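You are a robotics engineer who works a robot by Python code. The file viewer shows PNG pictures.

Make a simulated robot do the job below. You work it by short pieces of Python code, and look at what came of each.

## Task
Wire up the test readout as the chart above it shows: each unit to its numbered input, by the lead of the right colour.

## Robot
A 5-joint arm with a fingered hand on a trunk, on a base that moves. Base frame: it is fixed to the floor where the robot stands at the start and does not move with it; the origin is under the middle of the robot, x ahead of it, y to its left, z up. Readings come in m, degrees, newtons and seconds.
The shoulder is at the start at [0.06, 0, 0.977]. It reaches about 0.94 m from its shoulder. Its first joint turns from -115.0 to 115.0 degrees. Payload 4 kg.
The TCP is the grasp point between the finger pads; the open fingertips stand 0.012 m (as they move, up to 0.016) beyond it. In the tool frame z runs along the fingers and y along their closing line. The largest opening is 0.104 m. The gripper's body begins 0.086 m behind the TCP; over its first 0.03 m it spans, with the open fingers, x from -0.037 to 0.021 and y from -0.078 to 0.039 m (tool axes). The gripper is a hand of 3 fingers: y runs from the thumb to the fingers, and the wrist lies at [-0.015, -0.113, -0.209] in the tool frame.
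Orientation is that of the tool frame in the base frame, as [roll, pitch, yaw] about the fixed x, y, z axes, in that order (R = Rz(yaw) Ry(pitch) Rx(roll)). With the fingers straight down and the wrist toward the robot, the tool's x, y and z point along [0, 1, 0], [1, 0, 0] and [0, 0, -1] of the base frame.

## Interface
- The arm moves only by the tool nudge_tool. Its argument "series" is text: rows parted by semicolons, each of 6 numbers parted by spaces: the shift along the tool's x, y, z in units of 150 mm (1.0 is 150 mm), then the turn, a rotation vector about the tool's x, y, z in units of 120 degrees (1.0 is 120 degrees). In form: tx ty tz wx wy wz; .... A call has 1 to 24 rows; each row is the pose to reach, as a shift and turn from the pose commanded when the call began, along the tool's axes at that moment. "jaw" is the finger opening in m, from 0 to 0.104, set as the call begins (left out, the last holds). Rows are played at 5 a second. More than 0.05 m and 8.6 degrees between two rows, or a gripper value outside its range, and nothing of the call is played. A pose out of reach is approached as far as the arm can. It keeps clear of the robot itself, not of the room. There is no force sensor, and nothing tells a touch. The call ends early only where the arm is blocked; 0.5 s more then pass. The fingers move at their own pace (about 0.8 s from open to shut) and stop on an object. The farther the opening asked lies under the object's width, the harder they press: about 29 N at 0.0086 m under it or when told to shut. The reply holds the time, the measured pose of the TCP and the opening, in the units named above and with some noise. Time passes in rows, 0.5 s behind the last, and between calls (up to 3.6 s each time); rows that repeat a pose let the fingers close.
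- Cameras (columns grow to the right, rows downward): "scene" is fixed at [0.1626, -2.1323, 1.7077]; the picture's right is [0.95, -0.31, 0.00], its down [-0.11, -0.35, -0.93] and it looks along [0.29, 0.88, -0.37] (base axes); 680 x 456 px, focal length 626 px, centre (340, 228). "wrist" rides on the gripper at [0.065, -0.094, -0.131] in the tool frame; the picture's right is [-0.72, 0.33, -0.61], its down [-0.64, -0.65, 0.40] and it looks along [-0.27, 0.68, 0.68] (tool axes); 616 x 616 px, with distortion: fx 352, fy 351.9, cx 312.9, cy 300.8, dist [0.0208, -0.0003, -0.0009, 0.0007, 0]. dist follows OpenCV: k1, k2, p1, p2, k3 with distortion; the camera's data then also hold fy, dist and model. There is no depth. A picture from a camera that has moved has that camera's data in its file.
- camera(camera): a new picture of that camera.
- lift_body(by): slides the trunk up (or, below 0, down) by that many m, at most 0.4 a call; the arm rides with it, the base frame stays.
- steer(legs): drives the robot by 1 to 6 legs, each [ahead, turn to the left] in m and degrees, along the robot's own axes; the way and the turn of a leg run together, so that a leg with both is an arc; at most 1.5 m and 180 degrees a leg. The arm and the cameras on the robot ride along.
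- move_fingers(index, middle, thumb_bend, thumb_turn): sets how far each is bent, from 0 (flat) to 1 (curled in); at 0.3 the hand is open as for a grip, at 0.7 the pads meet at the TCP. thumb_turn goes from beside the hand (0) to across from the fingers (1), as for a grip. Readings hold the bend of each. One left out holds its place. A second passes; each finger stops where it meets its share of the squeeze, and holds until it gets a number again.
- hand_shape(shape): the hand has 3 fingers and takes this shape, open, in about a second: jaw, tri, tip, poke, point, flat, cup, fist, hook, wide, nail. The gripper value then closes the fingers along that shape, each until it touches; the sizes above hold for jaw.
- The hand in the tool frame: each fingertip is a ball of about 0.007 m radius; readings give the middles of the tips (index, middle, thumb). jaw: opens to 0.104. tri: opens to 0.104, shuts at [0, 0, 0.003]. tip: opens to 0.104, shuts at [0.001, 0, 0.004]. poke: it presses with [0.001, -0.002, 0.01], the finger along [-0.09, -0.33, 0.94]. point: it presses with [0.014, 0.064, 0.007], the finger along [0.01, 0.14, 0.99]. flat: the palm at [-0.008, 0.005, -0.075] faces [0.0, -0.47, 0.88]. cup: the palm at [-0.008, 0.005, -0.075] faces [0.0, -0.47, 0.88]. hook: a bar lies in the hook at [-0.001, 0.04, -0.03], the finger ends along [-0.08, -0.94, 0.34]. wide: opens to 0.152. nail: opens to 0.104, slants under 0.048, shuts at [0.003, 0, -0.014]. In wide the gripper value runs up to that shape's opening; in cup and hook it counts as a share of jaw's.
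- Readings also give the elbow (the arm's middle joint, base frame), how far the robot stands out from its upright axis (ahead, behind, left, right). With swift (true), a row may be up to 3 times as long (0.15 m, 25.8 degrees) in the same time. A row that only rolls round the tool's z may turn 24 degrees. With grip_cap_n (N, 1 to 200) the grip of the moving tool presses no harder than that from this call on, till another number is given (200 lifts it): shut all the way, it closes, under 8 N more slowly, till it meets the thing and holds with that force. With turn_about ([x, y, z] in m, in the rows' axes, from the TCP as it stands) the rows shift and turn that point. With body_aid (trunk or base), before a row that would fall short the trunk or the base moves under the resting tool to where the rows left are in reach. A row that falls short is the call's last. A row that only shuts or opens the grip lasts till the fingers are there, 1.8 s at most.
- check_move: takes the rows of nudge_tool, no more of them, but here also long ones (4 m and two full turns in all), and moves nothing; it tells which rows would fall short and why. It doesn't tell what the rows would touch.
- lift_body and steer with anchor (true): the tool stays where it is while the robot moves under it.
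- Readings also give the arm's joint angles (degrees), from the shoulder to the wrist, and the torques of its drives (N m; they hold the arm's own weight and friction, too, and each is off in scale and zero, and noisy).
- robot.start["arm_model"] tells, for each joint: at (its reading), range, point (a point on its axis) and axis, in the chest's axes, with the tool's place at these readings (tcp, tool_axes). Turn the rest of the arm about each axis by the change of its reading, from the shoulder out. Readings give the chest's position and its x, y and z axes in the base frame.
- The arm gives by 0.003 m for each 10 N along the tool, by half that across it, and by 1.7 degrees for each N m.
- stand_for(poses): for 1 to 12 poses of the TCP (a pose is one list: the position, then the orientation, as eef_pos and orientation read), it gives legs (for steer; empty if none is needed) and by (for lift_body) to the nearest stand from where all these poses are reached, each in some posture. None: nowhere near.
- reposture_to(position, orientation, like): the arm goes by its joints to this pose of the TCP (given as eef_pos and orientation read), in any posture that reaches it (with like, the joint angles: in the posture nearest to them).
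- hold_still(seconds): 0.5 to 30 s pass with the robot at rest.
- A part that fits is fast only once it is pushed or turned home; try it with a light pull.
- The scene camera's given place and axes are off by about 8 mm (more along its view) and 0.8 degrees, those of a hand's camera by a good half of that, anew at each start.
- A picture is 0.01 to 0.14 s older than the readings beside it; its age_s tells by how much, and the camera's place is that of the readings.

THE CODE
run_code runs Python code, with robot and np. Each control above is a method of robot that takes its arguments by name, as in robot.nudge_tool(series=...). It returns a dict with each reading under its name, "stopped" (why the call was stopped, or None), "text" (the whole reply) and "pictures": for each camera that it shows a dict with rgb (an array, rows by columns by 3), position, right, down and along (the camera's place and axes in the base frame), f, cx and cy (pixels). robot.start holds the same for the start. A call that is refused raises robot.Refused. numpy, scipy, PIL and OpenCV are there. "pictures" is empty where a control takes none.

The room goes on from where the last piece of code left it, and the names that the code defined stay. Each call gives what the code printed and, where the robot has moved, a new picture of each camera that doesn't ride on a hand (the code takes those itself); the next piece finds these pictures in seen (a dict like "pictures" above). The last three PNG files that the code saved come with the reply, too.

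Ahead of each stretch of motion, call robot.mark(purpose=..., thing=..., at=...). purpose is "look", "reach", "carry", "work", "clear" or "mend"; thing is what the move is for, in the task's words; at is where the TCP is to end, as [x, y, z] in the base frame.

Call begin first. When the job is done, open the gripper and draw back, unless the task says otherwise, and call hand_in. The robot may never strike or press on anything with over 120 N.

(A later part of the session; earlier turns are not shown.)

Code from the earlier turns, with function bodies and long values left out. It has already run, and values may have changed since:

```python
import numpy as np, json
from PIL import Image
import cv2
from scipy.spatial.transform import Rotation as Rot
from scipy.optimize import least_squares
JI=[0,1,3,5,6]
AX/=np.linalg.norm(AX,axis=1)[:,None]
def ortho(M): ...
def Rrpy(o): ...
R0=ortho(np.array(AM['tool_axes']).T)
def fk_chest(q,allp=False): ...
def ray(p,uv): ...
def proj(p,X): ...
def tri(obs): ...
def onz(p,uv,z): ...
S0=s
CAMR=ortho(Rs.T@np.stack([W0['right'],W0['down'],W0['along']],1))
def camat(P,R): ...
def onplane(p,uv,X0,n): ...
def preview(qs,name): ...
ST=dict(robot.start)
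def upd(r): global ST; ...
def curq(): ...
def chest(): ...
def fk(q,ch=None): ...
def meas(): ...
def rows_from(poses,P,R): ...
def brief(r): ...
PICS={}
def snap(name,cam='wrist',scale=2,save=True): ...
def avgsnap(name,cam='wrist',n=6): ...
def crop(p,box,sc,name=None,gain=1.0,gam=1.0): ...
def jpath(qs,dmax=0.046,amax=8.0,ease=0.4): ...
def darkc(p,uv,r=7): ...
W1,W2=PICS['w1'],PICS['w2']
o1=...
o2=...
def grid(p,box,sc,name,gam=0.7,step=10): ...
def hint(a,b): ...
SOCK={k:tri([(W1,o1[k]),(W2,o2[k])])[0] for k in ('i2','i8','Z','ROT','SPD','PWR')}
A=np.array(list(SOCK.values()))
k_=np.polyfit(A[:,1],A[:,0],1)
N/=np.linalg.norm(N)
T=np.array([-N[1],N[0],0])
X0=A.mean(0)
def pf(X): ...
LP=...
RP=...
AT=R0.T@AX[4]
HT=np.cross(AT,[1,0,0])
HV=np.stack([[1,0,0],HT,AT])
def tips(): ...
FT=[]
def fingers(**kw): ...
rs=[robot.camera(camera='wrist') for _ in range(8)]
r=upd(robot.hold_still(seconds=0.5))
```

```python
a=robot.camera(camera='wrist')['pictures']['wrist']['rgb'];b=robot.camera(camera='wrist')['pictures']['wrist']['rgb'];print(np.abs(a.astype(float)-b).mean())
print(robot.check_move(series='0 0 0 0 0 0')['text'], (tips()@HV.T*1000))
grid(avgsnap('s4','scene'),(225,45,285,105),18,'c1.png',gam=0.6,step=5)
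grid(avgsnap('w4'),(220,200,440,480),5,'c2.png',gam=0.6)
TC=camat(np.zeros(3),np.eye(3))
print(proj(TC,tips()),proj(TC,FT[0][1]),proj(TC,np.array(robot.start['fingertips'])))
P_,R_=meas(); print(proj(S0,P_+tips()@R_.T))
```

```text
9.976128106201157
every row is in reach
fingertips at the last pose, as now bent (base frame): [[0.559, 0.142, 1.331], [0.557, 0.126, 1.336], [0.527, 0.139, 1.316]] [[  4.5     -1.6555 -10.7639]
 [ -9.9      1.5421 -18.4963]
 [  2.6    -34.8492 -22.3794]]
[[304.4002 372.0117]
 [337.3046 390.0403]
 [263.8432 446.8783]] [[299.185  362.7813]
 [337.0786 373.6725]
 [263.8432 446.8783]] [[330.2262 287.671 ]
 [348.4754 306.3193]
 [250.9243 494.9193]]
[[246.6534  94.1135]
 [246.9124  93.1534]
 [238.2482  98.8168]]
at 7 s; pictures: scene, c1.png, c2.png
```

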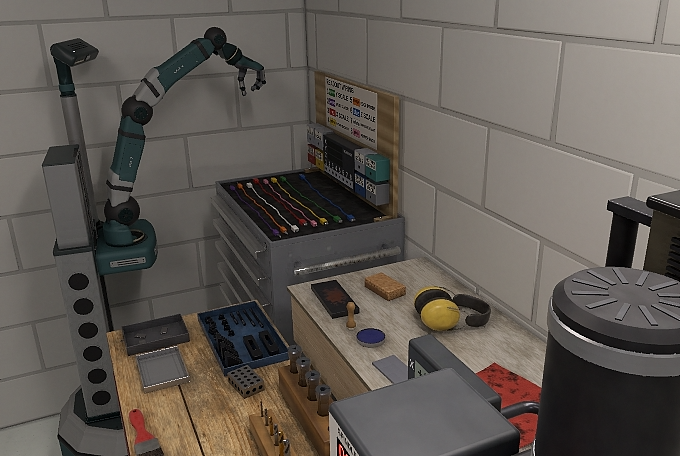

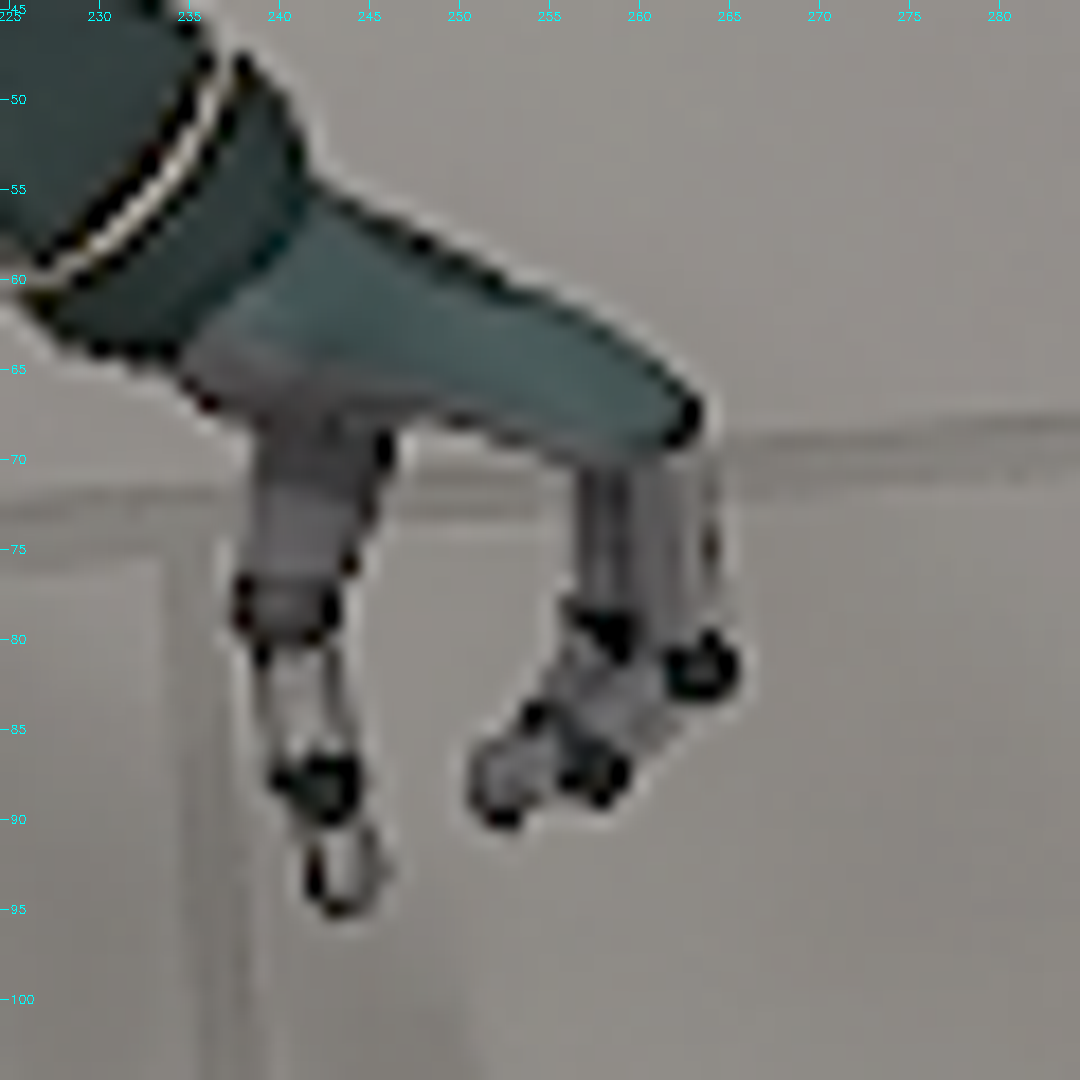

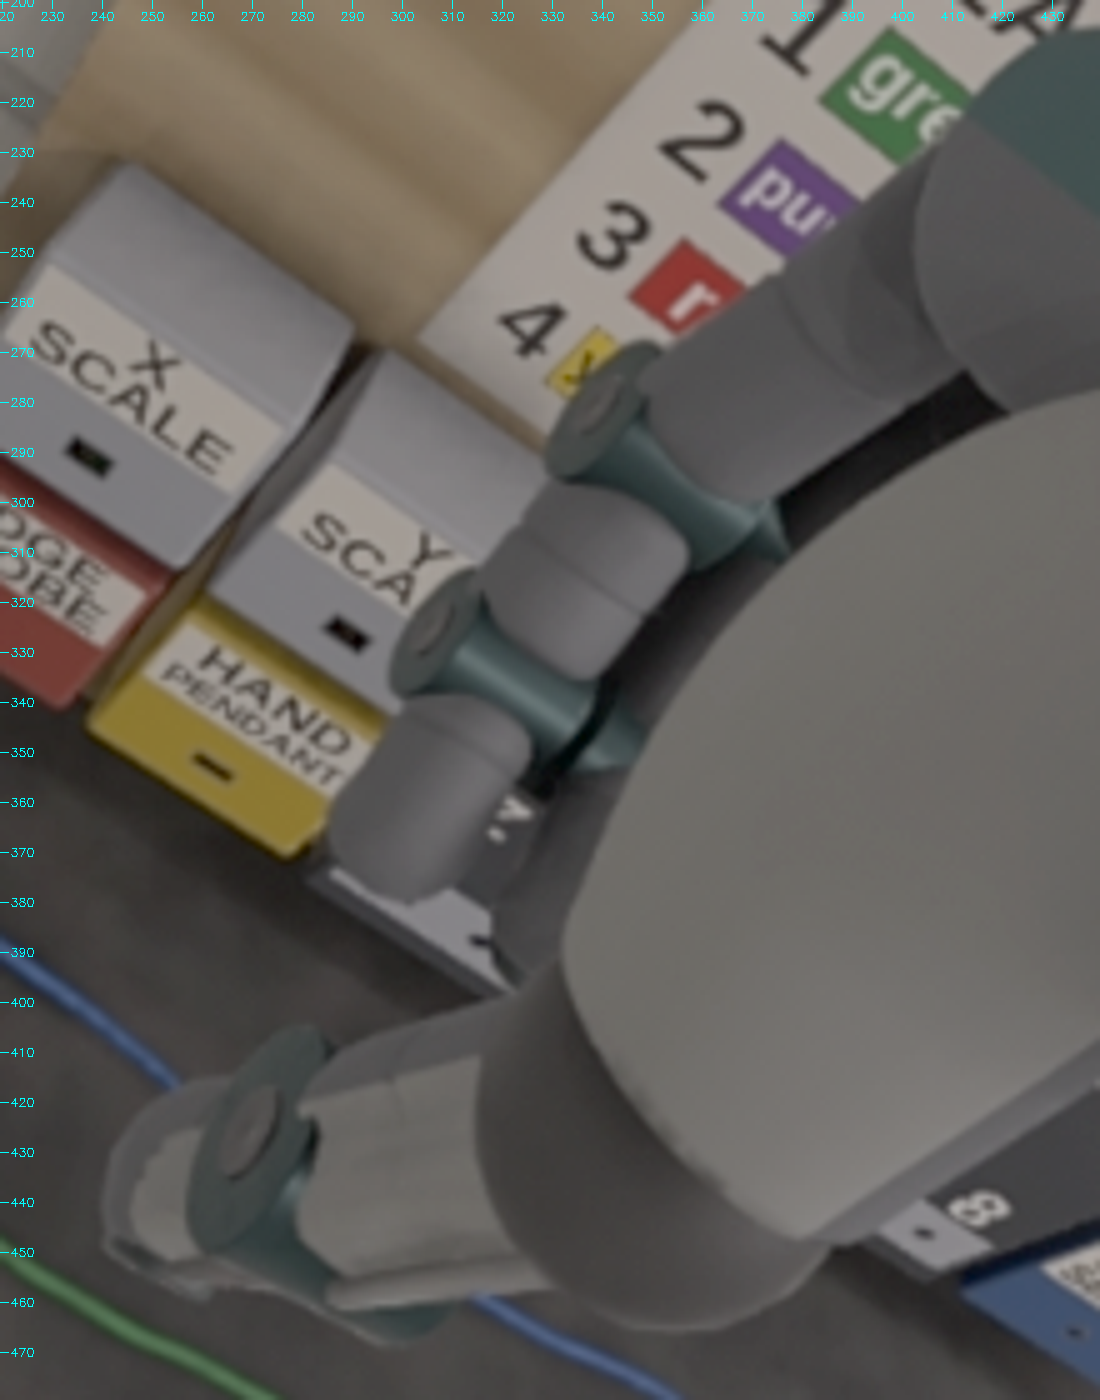

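```python
def onX(uv,X,off=(4.4,6.5)):
    o,v=ray(TC,(uv[0]+off[0],uv[1]+off[1])); P=o+v*(X-o[0])/v[0]; return (P*1000).round(1),(HV@P*1000).round(1)
for nm,uv,Xs in [('DIP .77',(306,324.5),(0.012,0.014,0.016)),('PIP .77',(339,282),(0.015,0.017,0.019)),
  ('DIP .73',(200+373/3.5,180+487/3.5),(0.014,)),('PIP .73',(200+497/3.5,180+348/3.5),(0.017,)),
  ('DIP .3',(341,267),(0.014,)),('PIP .3',(357,252),(0.017,)),('thumb IP .45',(270,426),(0.010,0.012)),('thumb IP .3',(262,453),(0.008,0.010))]:
    for X in Xs: print(nm,onX(uv,X))
# scene: joints relative to thumb tip
P_,R_=meas()
def sceneX(uv,X):
    o,v=ray(S0,(uv[0]-5.3,uv[1]+5.5)); o=R_.T@(o-P_); v=R_.T@v; P=o+v*(X-o[0])/v[0]; return (P*1000).round(1),(HV@P*1000).round(1)
for nm,uv,X in [('thumb tip',(243.6,93.3),0.0026),('thumb IP',(242.5,88.3),-0.003),('thumb MP',(240.5,78.3),0),('mid tip',(252.3,87.7),-0.01),('mid DIP',(257.6,87.2),-0.017),('mid PIP',(263.6,81.6),-0.02),('mid MCP',(261.5,67.5),-0.02),('idx DIP',(255,85),0),('idx PIP',(258.3,79.5),0.003)]:
    print(nm,sceneX(uv,X))
```

```text
DIP .77 (array([ 12. ,   9.9, -11.3]), array([12. , 14.7, -3. ]))
DIP .77 (array([ 14. ,   6. , -15.8]), array([14. , 14.3, -9. ]))
DIP .77 (array([ 16. ,   2.1, -20.3]), array([ 16. ,  13.9, -15. ]))
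PIP .77 (array([ 15. ,  25. , -31.6]), array([ 15. ,  39. , -10.2]))
PIP .77 (array([ 17. ,  20.3, -35.5]), array([ 17. ,  37.6, -16.2]))
PIP .77 (array([ 19. ,  15.5, -39.5]), array([ 19. ,  36.2, -22.2]))
DIP .73 (array([ 14. ,  10.5, -13.8]), array([14. , 16.7, -4.7]))
PIP .73 (array([ 17. ,  20.9, -37.3]), array([ 17. ,  39.1, -17.2]))
DIP .3 (array([ 14. ,  42.6, -25. ]), array([14. , 49.1,  5.7]))
PIP .3 (array([ 17. ,  39.3, -40.5]), array([17. , 55.7, -8.7]))
thumb IP .45 (array([ 10. , -42.4, -16. ]), array([ 10. , -24.2, -38.3]))
thumb IP .45 (array([ 12. , -44.3, -20.2]), array([ 12. , -23.2, -42.8]))
thumb IP .3 (array([  8. , -51.4, -14.7]), array([  8. , -32.2, -42.7]))
thumb IP .3 (array([ 10. , -52.9, -18.8]), array([ 10. , -30.9, -46.8]))
thumb tip (array([  2.6, -41.1,   3. ]), array([  2.6, -34.7, -22.3]))
thumb IP (array([ -3. , -43.8, -17.7]), array([ -3. , -24.3, -40.5]))
thumb MP (array([  0. , -45. , -53.8]), array([  0. ,  -3.6, -70.1]))
mid tip (array([-10. ,  -9.7, -15.5]), array([-10. ,   1.6, -18.2]))
mid DIP (array([-17. ,   8.1, -16.1]), array([-17. ,  16.2,  -7.9]))
mid PIP (array([-20. ,  31.9, -33.2]), array([-20. ,  45.5,  -7.3]))
mid MCP (array([-20. ,  30.8, -84.7]), array([-20. ,  75.6, -49.1]))
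idx DIP (array([  0. ,   4. , -20.2]), array([  0. ,  15.3, -13.7]))
idx PIP (array([  3. ,  19.5, -36.9]), array([  3. ,  37.8, -17.7]))
at 7 s; pictures: none, as the robot has not moved
```

```python
robot.mark(purpose='reach',thing='first lead (pre-shape the pinch)',at=ST['eef_pos'])
r=fingers(index=0.775,middle=1.0,thumb_bend=0.53,thumb_turn=0.85)
grid(avgsnap('s5','scene'),(225,45,285,105),16,'c1.png',gam=0.6,step=5)
grid(avgsnap('w5'),(200,200,440,480),4.5,'c2.png',gam=0.6)
print(proj(TC,tips()))
```

```text
bend [0.77, 0.94, 0.55, 0.89] stopped None gap 0.0157 
 tips tool [[4.5, -7.8, -7.6], [-10.3, -16.6, -46.0], [21.3, -32.1, 1.8]] 
 XHD [[4.5, -1.7, -10.8], [-10.3, 14.4, -46.7], [21.3, -26.7, -17.9]]
[[304.4002 372.0117]
 [386.9206 386.8296]
 [240.4647 401.0782]]
at 8 s; pictures: scene, c1.png, c2.png
```

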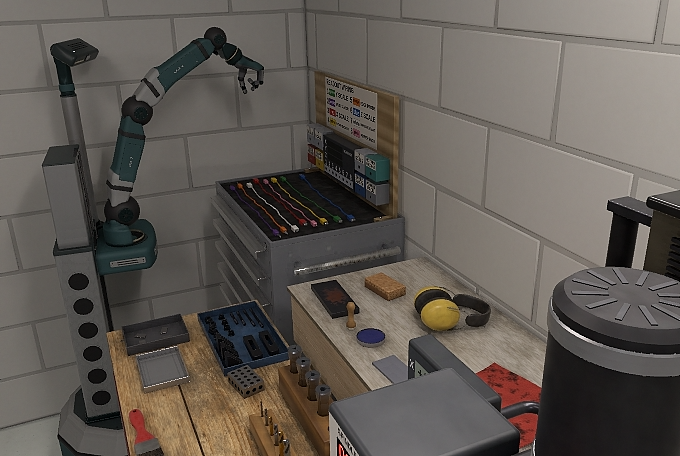

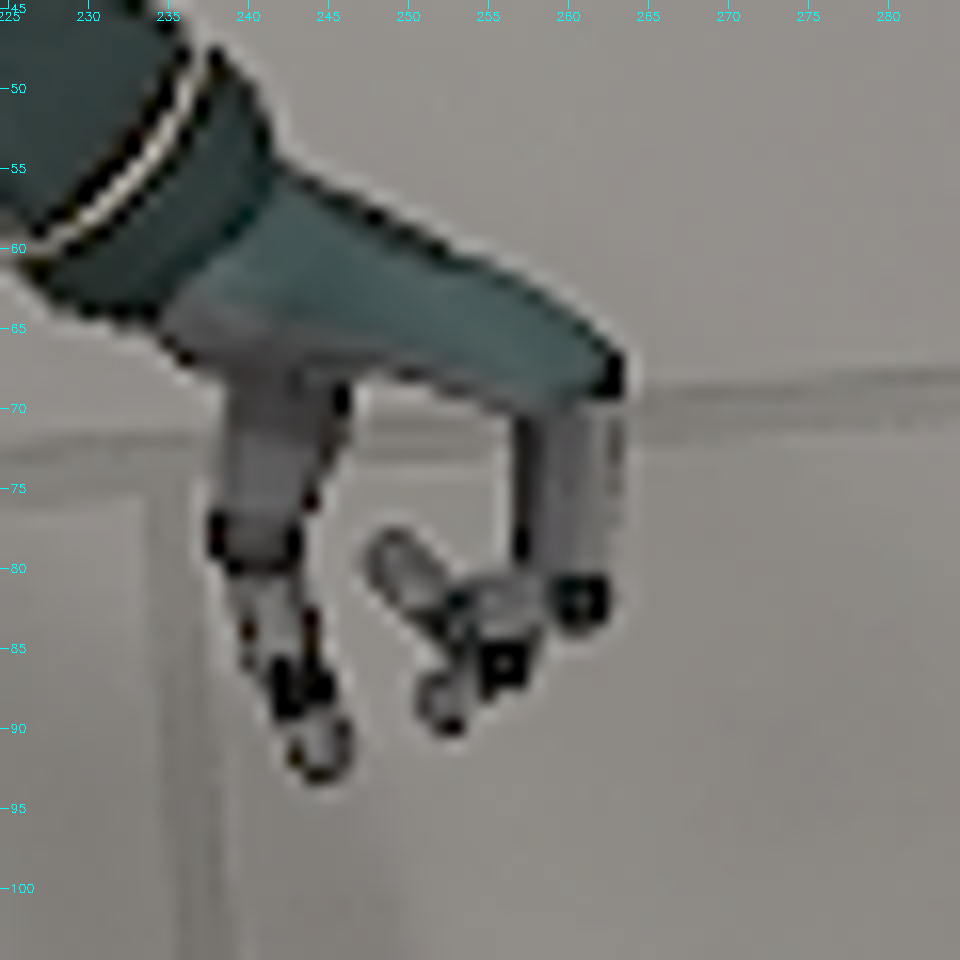

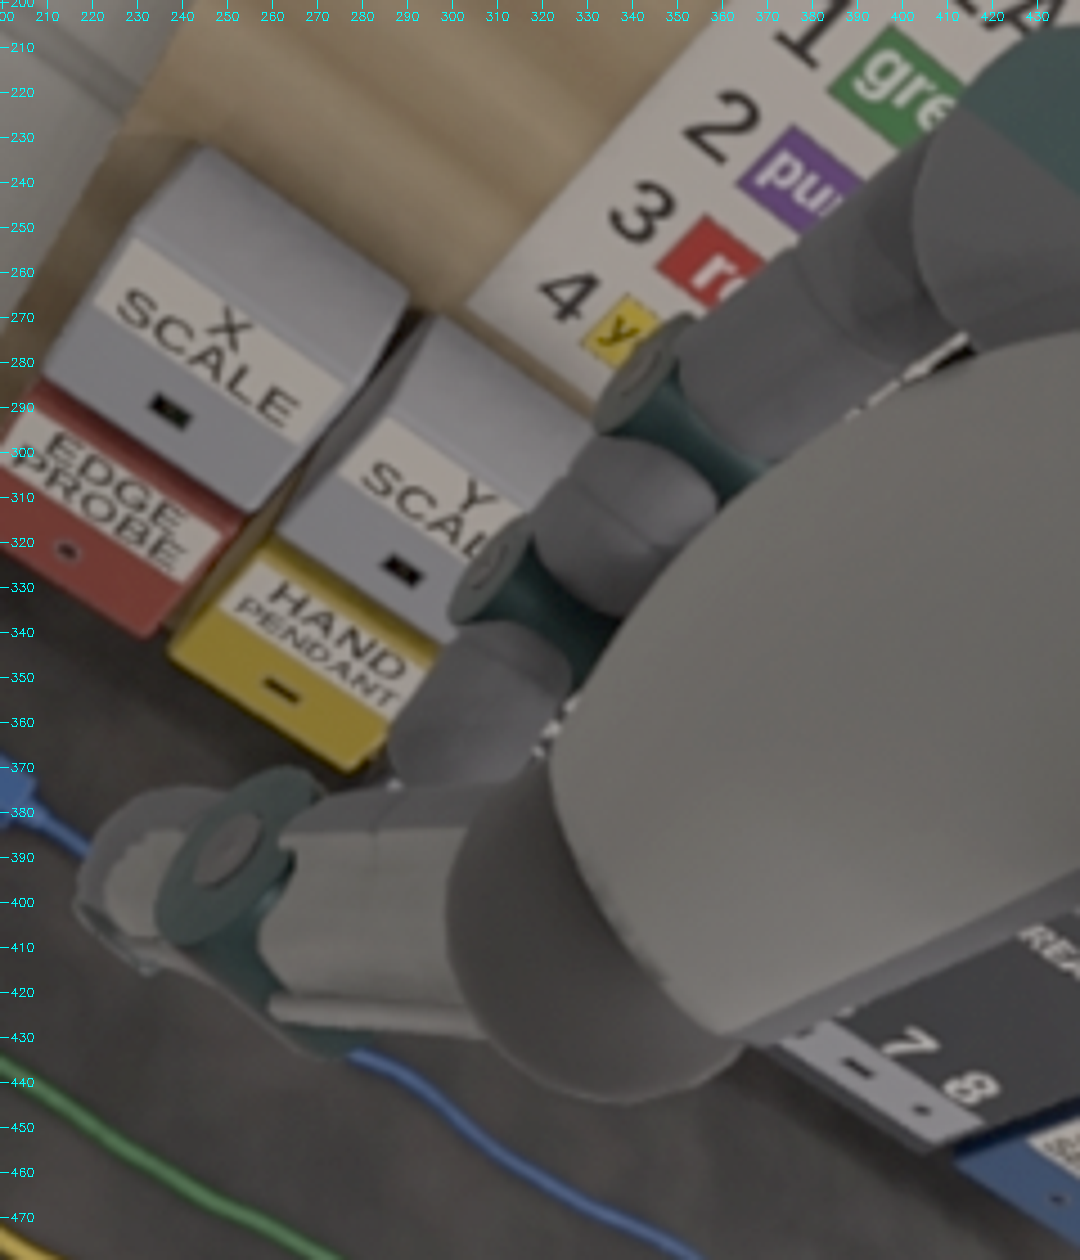

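```python
for k in ('w1','w2','w3','w4','w5'):
    p=PICS[k]; P_=np.array(p['st']['eef_pos']);R_=Rrpy(p['st']['orientation']);M=np.stack([p['right'],p['down'],p['along']],1)
    q=np.array(p['st']['joint angles'])[JI]; Pf,Rf=fk(q,(np.array(p['st']['chest position']),np.array(p['st']['chest axes']).T))
    print(k,p['position'],p['along'],'rel',R_.T@(p['position']-P_),Rot.from_matrix(CAMR.T@R_.T@ortho(M)).as_rotvec(degrees=True),'fk-read',(Pf-P_)*1000,Rot.from_matrix(Rf@R_.T).as_rotvec(degrees=True))
    if k!='w1':
        for s_ in ('X','HND','PWR'): print('   ',s_,darkc(p,o2[s_]+(0 if k=='w2' else 1),6 if s_!='PWR' else 4),proj(p,SOCK[s_])[0])
print(repr(PICS['w5']['position']),PICS['w5']['position'].tolist(),PICS['w5']['along'].tolist())
```

```text
w1 [ 0.4827 -0.0674  1.4415] [ 0.6352 -0.5168 -0.574 ] rel [ 0.0658 -0.0947 -0.1307] [0.1634 0.021  0.0992] fk-read [ 0.0294 -0.9105  0.0165] [ 0.0714 -0.0285  0.1129]
w2 [0.4557 0.1775 1.4495] [ 0.7744 -0.1199 -0.6212] rel [ 0.0656 -0.0934 -0.132 ] [ 0.1602  0.0591 -0.1454] fk-read [-0.6782 -0.7106  1.1284] [-0.109   0.0379  0.258 ]
    X [236.0807 290.0845] [236.1048 290.0945]
    HND [260.7533 352.2048] [260.7772 352.2102]
    PWR [468.8084 489.0739] [468.8846 489.0773]
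w3 [0.4544 0.1783 1.4484] [ 0.7732 -0.1183 -0.6231] rel [ 0.065  -0.0952 -0.1312] [ 0.1353  0.0267 -0.044 ] fk-read [-0.8922 -1.0884  1.6885] [ 0.0249 -0.0299  0.1022]
    X [237.3251 291.0147] [238.3836 289.2576]
    HND [262.0815 353.0056] [262.8691 351.3614]
    PWR [470.2552 489.6453] [470.8145 488.3567]
w4 [0.4544 0.1783 1.4484] [ 0.7732 -0.1183 -0.6231] rel [ 0.065  -0.0952 -0.1312] [ 0.1353  0.0267 -0.044 ] fk-read [-0.8922 -1.0884  1.6885] [ 0.0249 -0.0299  0.1022]
    X [237.313  290.9989] [238.3836 289.2576]
    HND [262.0634 352.9884] [262.8691 351.3614]
    PWR [470.2816 489.6415] [470.8145 488.3567]
w5 [0.4544 0.1783 1.4484] [ 0.7732 -0.1183 -0.6231] rel [ 0.065  -0.0952 -0.1312] [ 0.1353  0.0267 -0.044 ] fk-read [-0.8922 -1.0884  1.6885] [ 0.0249 -0.0299  0.1022]
    X [237.3081 291.0025] [238.3836 289.2576]
    HND [262.0762 353.0124] [262.8691 351.3614]
    PWR [470.2469 489.6079] [470.8145 488.3567]
array([0.4544, 0.1783, 1.4484]) [0.4544, 0.1783, 1.4484] [0.7732, -0.1183, -0.6231]
at 8 s; pictures: none, as the robot has not moved
```

```python
from scipy.special import expit
from scipy.spatial import ConvexHull
def projf(p,X):
    X=np.atleast_2d(X)-p['position']
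    z=X@p['along']; x=X@p['right']/z; y=X@p['down']/z
    k1,k2,p1,p2,k3=p.get('dist',np.zeros(5)); r2=x*x+y*y; g=1+k1*r2+k2*r2*r2
    xd=x*g+2*p1*x*y+p2*(r2+2*x*x); yd=y*g+p1*(r2+2*y*y)+2*p2*x*y
    return np.stack([p['f']*xd+p['cx'],p.get('fy',p['f'])*yd+p['cy']],1)
def cover(poly,U,V,sig):
    a=poly; b=np.roll(poly,-1,0); e=b-a; L=np.linalg.norm(e,axis=1)+1e-9
    ar=(a[:,0]*b[:,1]-a[:,1]*b[:,0]).sum(); sg=np.sign(ar) if ar!=0 else 1
    d=sg*((e[:,0]/L)[:,None]*(V[None]-a[:,1][:,None])-(e[:,1]/L)[:,None]*(U[None]-a[:,0][:,None]))
    s=expit(d/sig)
    if len(poly)==4: return np.clip(s[0]+s[2]-1,0,1)*np.clip(s[1]+s[3]-1,0,1)
    return expit(d.min(0)/sig)
BOXF=[((0,1,3,2),(-1,0,0)),((4,5,7,6),(1,0,0)),((0,1,5,4),(0,-1,0)),((2,3,7,6),(0,1,0)),((0,2,6,4),(0,0,-1)),((1,3,7,5),(0,0,1))]
def boxv(u0,u1,w,h): return np.array([[u,v,z] for u in(u0,u1) for v in(-w/2,w/2) for z in(-h/2,h/2)])
def cyl(u0,u1,r0,r1,n=12):
    a=np.arange(n)*2*np.pi/n
    return np.vstack([np.stack([np.full(n,u0),r0*np.cos(a),r0*np.sin(a)],1),np.stack([np.full(n,u1),r1*np.cos(a),r1*np.sin(a)],1)])
def box_layers(p,P,R,Vb,U,V,sig):
    uv=projf(p,P+Vb@R.T); c=R.T@(p['position']-P); out=[]
    for idx,nrm in BOXF:
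        out.append(cover(uv[list(idx)],U,V,sig) if (c-Vb[idx[0]])@np.array(nrm)>0 else np.zeros_like(U))
    out=np.array(out); tot=cover(uv[ConvexHull(uv).vertices],U,V,sig)
    return out/(out.sum(0)+1e-4)*tot,tot
def hull_layer(p,P,R,Vb,U,V,sig):
    uv=projf(p,P+Vb@R.T); t=cover(uv[ConvexHull(uv).vertices],U,V,sig); return t[None],t
# plug frame: origin at the middle of the body's FRONT face, u out along the nose, w up
def plug_layers(p,P,R,d,U,V,sig=0.5):
    c=R.T@(p['position']-P)
    body=box_layers(p,P,R,boxv(-d['L'],0,d['W'],d['H']),U,V,sig)
    if d.get('round'): nose=hull_layer(p,P,R,cyl(0,d['Ln'],d['Wn']/2,d['Wn']/2),U,V,sig)
    else: nose=box_layers(p,P,R,boxv(0,d['Ln'],d['Wn'],d['Hn']),U,V,sig)
    boot=hull_layer(p,P,R,cyl(-d['L']-d['Lb'],-d['L'],d['rb1'],d['rb0']),U,V,sig)
    cab=hull_layer(p,P,R,cyl(-d['L']-d['Lb']-0.012,-d['L']-d['Lb'],0.0025,0.0025),U,V,sig)
    order=[cab,boot,body,nose] if c[0]>0 else ([nose,body,boot,cab] if c[0]<-d['L'] else [cab,nose,boot,body])
    vis=np.ones_like(U); res={}
    for lay in order[::-1]:
        res[id(lay)]=lay[0]*vis; vis=vis*(1-lay[1])
    return np.vstack([res[id(body)],res[id(nose)],res[id(boot)]+res[id(cab)],vis[None]])
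def roi(p,P,R,d,m=5,excl=None,back=0.002):
    Vb=np.vstack([boxv(-d['L'],0,d['W'],d['H']),boxv(0,d['Ln'],d['Wn'],d['Hn']),boxv(-d['L']-d['Lb']*0.6-back,-d['L'],0.008,0.008)])
    uv=projf(p,P+Vb@R.T); H_,W_=p['rgb'].shape[:2]; M=np.zeros((H_,W_),np.uint8); cv2.fillConvexPoly(M,np.round(uv[ConvexHull(uv).vertices]).astype(np.int32),1)
    M=cv2.dilate(M,cv2.getStructuringElement(cv2.MORPH_ELLIPSE,(2*m+1,2*m+1)))
    if excl is not None: M[excl>0]=0
    V,U=np.nonzero(M); return U.astype(float),V.astype(float),p['rgb'][V,U].astype(float)
def resid(Lr,I):
    A=Lr.T; C=np.linalg.solve(A.T@A+1e-2*np.eye(A.shape[1]),A.T@I+1e-2*I.mean(0)); return (A@C-I).ravel()
def Rz(a): return Rot.from_euler('z',a,degrees=True).as_matrix()
def drawplug(im,p,P,R,d,box,sc,col=(0,255,255)):
    for Vb in (boxv(-d['L'],0,d['W'],d['H']),boxv(0,d['Ln'],d['Wn'],d['Hn'])):
        uv=(projf(p,P+Vb@R.T)-np.array(box[:2])+.5)*sc-.5; c=R.T@(p['position']-P)
        for idx,nrm in BOXF:
            if (c-Vb[idx[0]])@np.array(nrm)>0: cv2.polylines(im,[np.round(uv[list(idx)]*8).astype(np.int32)],True,col,1,cv2.LINE_AA,3)
D0=dict(L=0.027,W=0.016,H=0.013,Ln=0.012,Wn=0.012,Hn=0.007,Lb=0.010,rb0=0.0045,rb1=0.0033)
DIM={k:dict(D0) for k in('blue','green','yellow','red','white','pink','orange','purple')}
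DIM['white'].update(Hn=0.0045,Ln=0.010)
for k in('orange','purple'): DIM[k].update(W=0.013,Ln=0.028,Wn=0.006,Hn=0.006,round=1)
DIM['pink'].update(W=0.014,Ln=0.009,Wn=0.0055,Hn=0.0055,round=1)
def fit_dims(col,views,keys,zm=0.957):
    # views: list of (pic, end, topcentre px, yaw)
    d=dict(DIM[col]); ends=sorted(set(v[1] for v in views)); x0=[]
    for e in ends:
        v=[v for v in views if v[1]==e][0]; C=onz(v[0],v[2],0.970)+Rz(v[3])@[0.0135,0,0]; x0+=[C[0]*1000,C[1]*1000,v[3]]
    x0+=[d[k]*1000 for k in keys]; x0+=[0]*(2*len(views)); x0=np.array(x0,float); ne=3*len(ends)
    def unpack(x):
        dd=dict(d); dd.update({k:x[ne+i]/1000 for i,k in enumerate(keys)}); out=[]
        if dd.get('round'): dd['Hn']=dd['Wn']
        for j,v in enumerate(views):
            i=ends.index(v[1]); sh=x[ne+len(keys)+2*j:][:2]/1000
            out.append((np.array([x[3*i]/1000+sh[0],x[3*i+1]/1000+sh[1],zm+dd['H']/2]),Rz(x[3*i+2])))
        return dd,out
    x=x0
    for sig in (1.2,0.5):
        dd,ps=unpack(x); rois=[roi(v[0],*ps[j],dd,m=4) for j,v in enumerate(views)]
        def f(x):
            dd,ps=unpack(x); return np.concatenate([resid(plug_layers(v[0],*ps[j],dd,rois[j][0],rois[j][1],sig),rois[j][2]) for j,v in enumerate(views)]+[x[ne+len(keys):]*5,(x-x0)[ne:ne+len(keys)]*(3 if sig<1 else 100)])
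        x=least_squares(f,x,diff_step=None,x_scale=1,max_nfev=25,jac='2-point').x
    dd,ps=unpack(x); ims=[]
    for v,(P,R) in zip(views,ps):
        c=projf(v[0],P-R[:,0]*0.008)[0]; box=(int(c[0])-38,int(c[1])-25,int(c[0])+38,int(c[1])+25); im=np.array(crop(v[0],box,6,gam=0.7)); drawplug(im,v[0],P,R,dd,box,6); ims.append(im)
    while len(ims)<3: ims.append(ims[0]*0)
    print(col,{k:round(dd[k]*1000,1) for k in keys},x[:ne].round(1),round(np.std(f(x)),1)); return dd,ps,np.hstack(ims)
R2=dict(blue=(440.3,536),green=(437,564.3),yellow=(436.3,601))
rows=[];FD={}
for col in DIM:
    views=[]
    if col in LP: views.append((W2,'L',LP[col],92))
    if col in RP: views.append((W1,'R',RP[col],-86))
    if col in R2: views.append((W2,'R',R2[col],-86))
    keys=['L','W','H','Ln','Wn']+([] if DIM[col].get('round') else ['Hn'])
    dd,ps,im=fit_dims(col,views,keys); FD[col]=(dd,ps); rows.append(im)
Image.fromarray(np.vstack(rows[:4])).save('c1.png');Image.fromarray(np.vstack(rows[4:])).save('c2.png')
```

```text
blue {'L': np.float64(27.8), 'W': np.float64(16.5), 'H': np.float64(9.7), 'Ln': np.float64(13.3), 'Wn': np.float64(13.5), 'Hn': np.float64(4.4)} [ 749.4  195.6   93.4  782.5 -333.5  -86.3] 6.0
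green {'L': np.float64(27.7), 'W': np.float64(16.0), 'H': np.float64(11.1), 'Ln': np.float64(12.3), 'Wn': np.float64(13.2), 'Hn': np.float64(7.4)} [ 668.7  198.3   97.9  737.  -326.5  -83.2] 6.2
yellow {'L': np.float64(27.5), 'W': np.float64(16.0), 'H': np.float64(10.7), 'Ln': np.float64(13.2), 'Wn': np.float64(13.1), 'Hn': np.float64(4.5)} [ 632.9  196.8   95.7  688.8 -329.   -83.4] 8.3
red {'L': np.float64(27.7), 'W': np.float64(15.5), 'H': np.float64(11.1), 'Ln': np.float64(12.8), 'Wn': np.float64(12.5), 'Hn': np.float64(5.3)} [ 563.5  213.8   96.4  623.  -310.9  -83.5] 6.0
white {'L': np.float64(28.0), 'W': np.float64(15.8), 'H': np.float64(11.2), 'Ln': np.float64(9.5), 'Wn': np.float64(12.7), 'Hn': np.float64(1.3)} [528.7 168.   96.2] 8.8
pink {'L': np.float64(26.3), 'W': np.float64(12.2), 'H': np.float64(10.1), 'Ln': np.float64(9.5), 'Wn': np.float64(4.2)} [ 598.   188.8   96.1  654.  -335.6  -83.4] 8.0
orange {'L': np.float64(26.1), 'W': np.float64(12.3), 'H': np.float64(13.0), 'Ln': np.float64(30.5), 'Wn': np.float64(5.3)} [ 492.8  171.7   96.1  548.6 -351.2  -83.8] 9.8
purple {'L': np.float64(25.8), 'W': np.float64(11.2), 'H': np.float64(12.6), 'Ln': np.float64(30.6), 'Wn': np.float64(3.8)} [ 520.6 -366.4  -83.6] 9.6
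at 8 s; pictures: c1.png, c2.png
```

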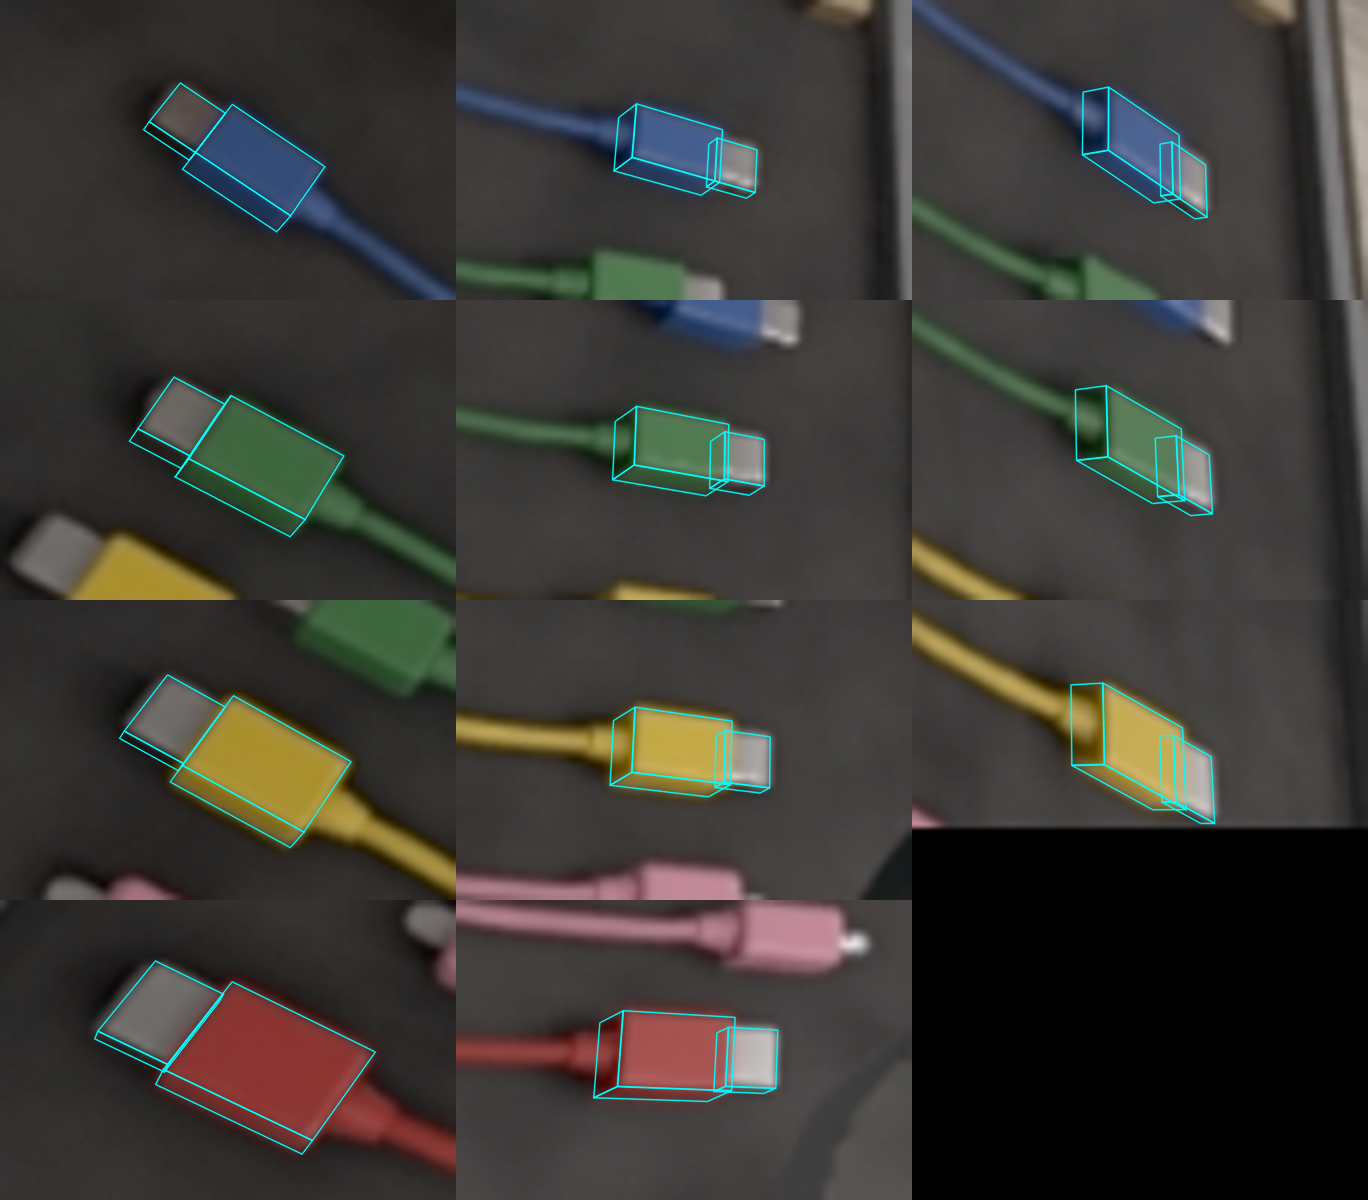

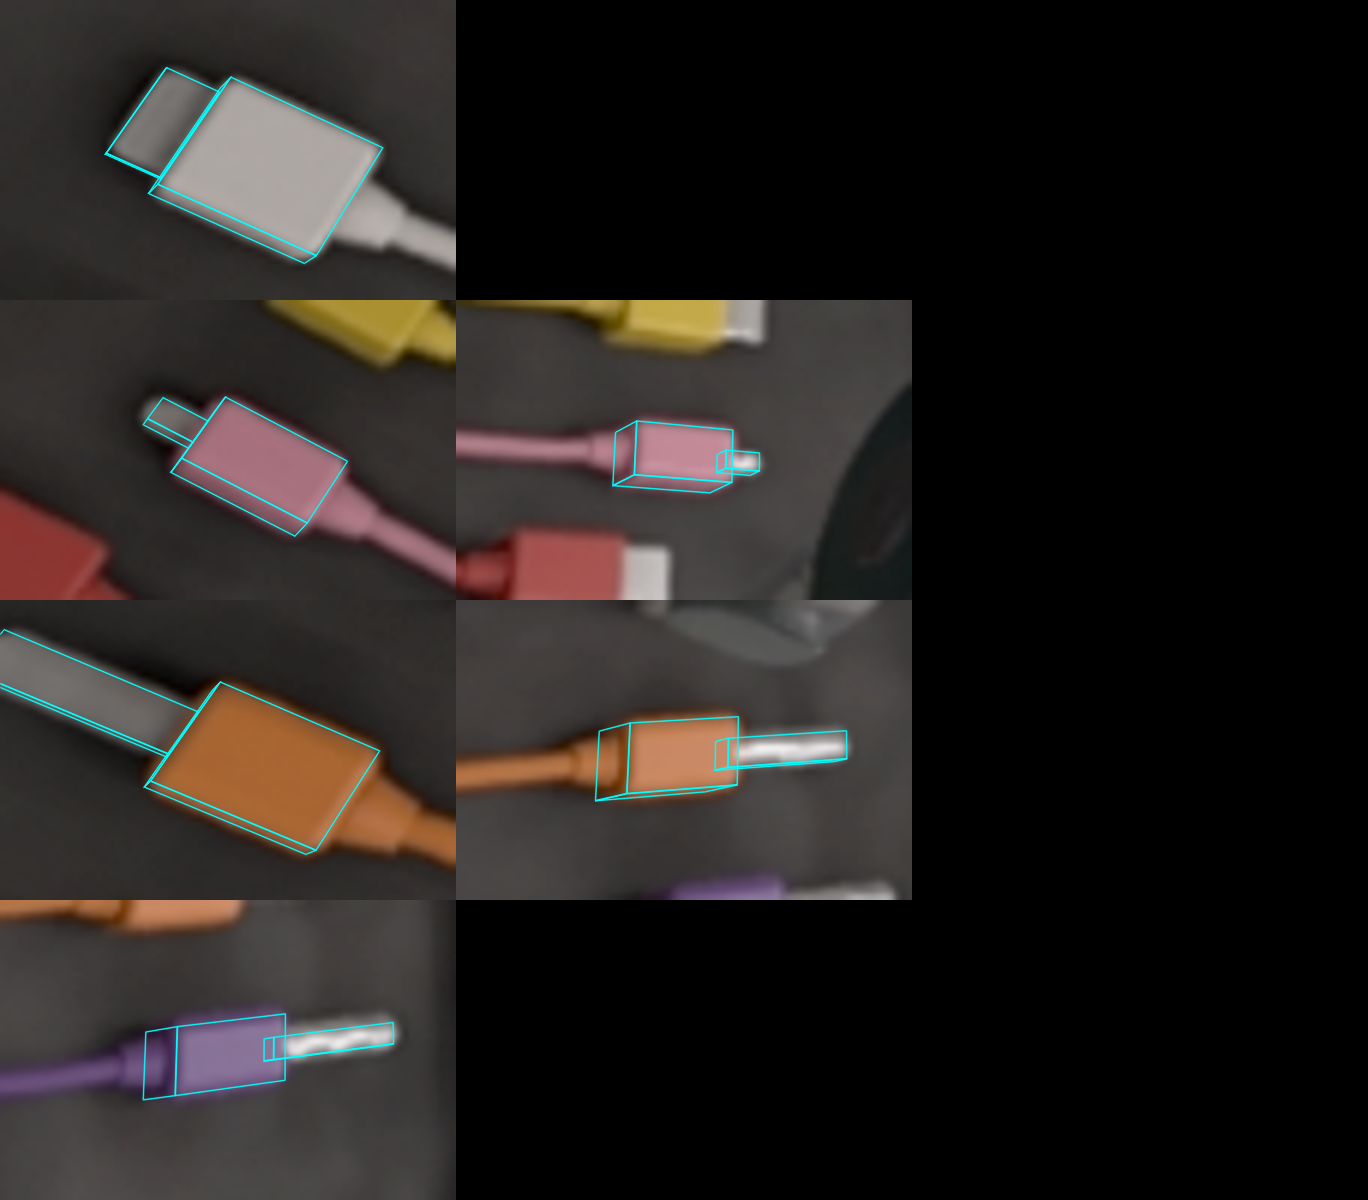

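```python
def PW(s,t,z): return X0*np.array([1,1,0])-T*(X0@T)+N*s+T*t+np.array([0,0,z])
def rectify(p,t0,t1,z0,z1,res,s=0.0):
    ts=np.arange(t0,t1,-res); zs=np.arange(z0,z1,-res); TT,ZZ=np.meshgrid(ts,zs)
    X=PW(s,0,0)+TT.reshape(-1,1)*T+ZZ.reshape(-1,1)*np.array([0,0,1.]); uv=projf(p,X).astype(np.float32)
    return cv2.remap(p['rgb'],uv[:,0].reshape(TT.shape),uv[:,1].reshape(TT.shape),cv2.INTER_CUBIC)
def gam(a,g=0.7): return (255*(a/255.)**g).astype(np.uint8)
a=rectify(W1,-0.04,-0.44,1.165,1.0,0.00025); b=rectify(PICS['w5'],0.18,-0.22,1.165,1.0,0.00025)
Image.fromarray(gam(np.vstack([a,b]))).save('c1.png')
def fit_hole(p,C,rnd,w0=0.014,h0=0.008):
    def poly(x):
        if rnd: a=np.arange(16)*np.pi/8; q=np.stack([np.cos(a)*x[2]/2,np.sin(a)*x[2]/2],1)
        else: q=np.array([[-1,-1],[1,-1],[1,1],[-1,1]])*x[2:4]/2
        q=(q+x[:2])/1000; return projf(p,C+q[:,:1]*T+q[:,1:]*np.array([0,0,1.]))
    M=np.zeros((616,616),np.uint8); q=np.array([[-1,-1],[1,-1],[1,1],[-1,1]])*[0.012,0.009]
    cv2.fillConvexPoly(M,np.round(projf(p,C+q[:,:1]*T+q[:,1:]*np.array([0,0,1.]))).astype(np.int32),1); V,U=np.nonzero(M); I=(p['rgb'][V,U]/255.)**1.0*255
    def f(x):
        c=cover(poly(x),U.astype(float),V.astype(float),x[4]); return resid(np.array([c,1-c]),I)
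    return least_squares(f,[0,0,w0*1000,h0*1000,0.45]).x
for k,p_ in [(k,W1) for k in ('i3','i4','i5','i6','i7','i8','Z','ROT','SPD')]+[(k,W2) for k in('X','Y','HND','EDG','i1')]:
    rnd=k in('i2','i5','i8','SPD','PWR','EDG'); C=onplane(p_,(o1 if p_ is W1 else o2)[k],X0,N); print(k,fit_hole(p_,C,rnd,0.007 if rnd else 0.014).round(2))
```

```text
i3 [-0.11 -0.06 13.4   8.43  0.46]
i4 [-0.11 -0.07 13.35  8.34  0.46]
i5 [-0.03 -0.06  6.76  8.32  0.45]
i6 [-0.05 -0.09 13.23  8.31  0.45]
i7 [ 0.03 -0.05 13.62  4.89  0.42]
i8 [-0.03 -0.09  5.93  8.17  0.36]
Z [-0.02 -0.06 12.77  8.35  0.4 ]
ROT [-0.34 -0.09 11.82  7.24  0.37]
SPD [  0.02  -0.02   5.22 -29.21   0.27]
X [ 0.02 -0.07 12.81  8.25  0.4 ]
Y [-0.02 -0.05 12.9   8.23  0.4 ]
HND [-0.02 -0.02 13.32  4.75  0.41]
EDG [0.04 0.04 5.69 5.36 0.47]
i1 [ 0.07 -0.04 13.03  8.05  0.44]
at 8 s; pictures: c1.png
```

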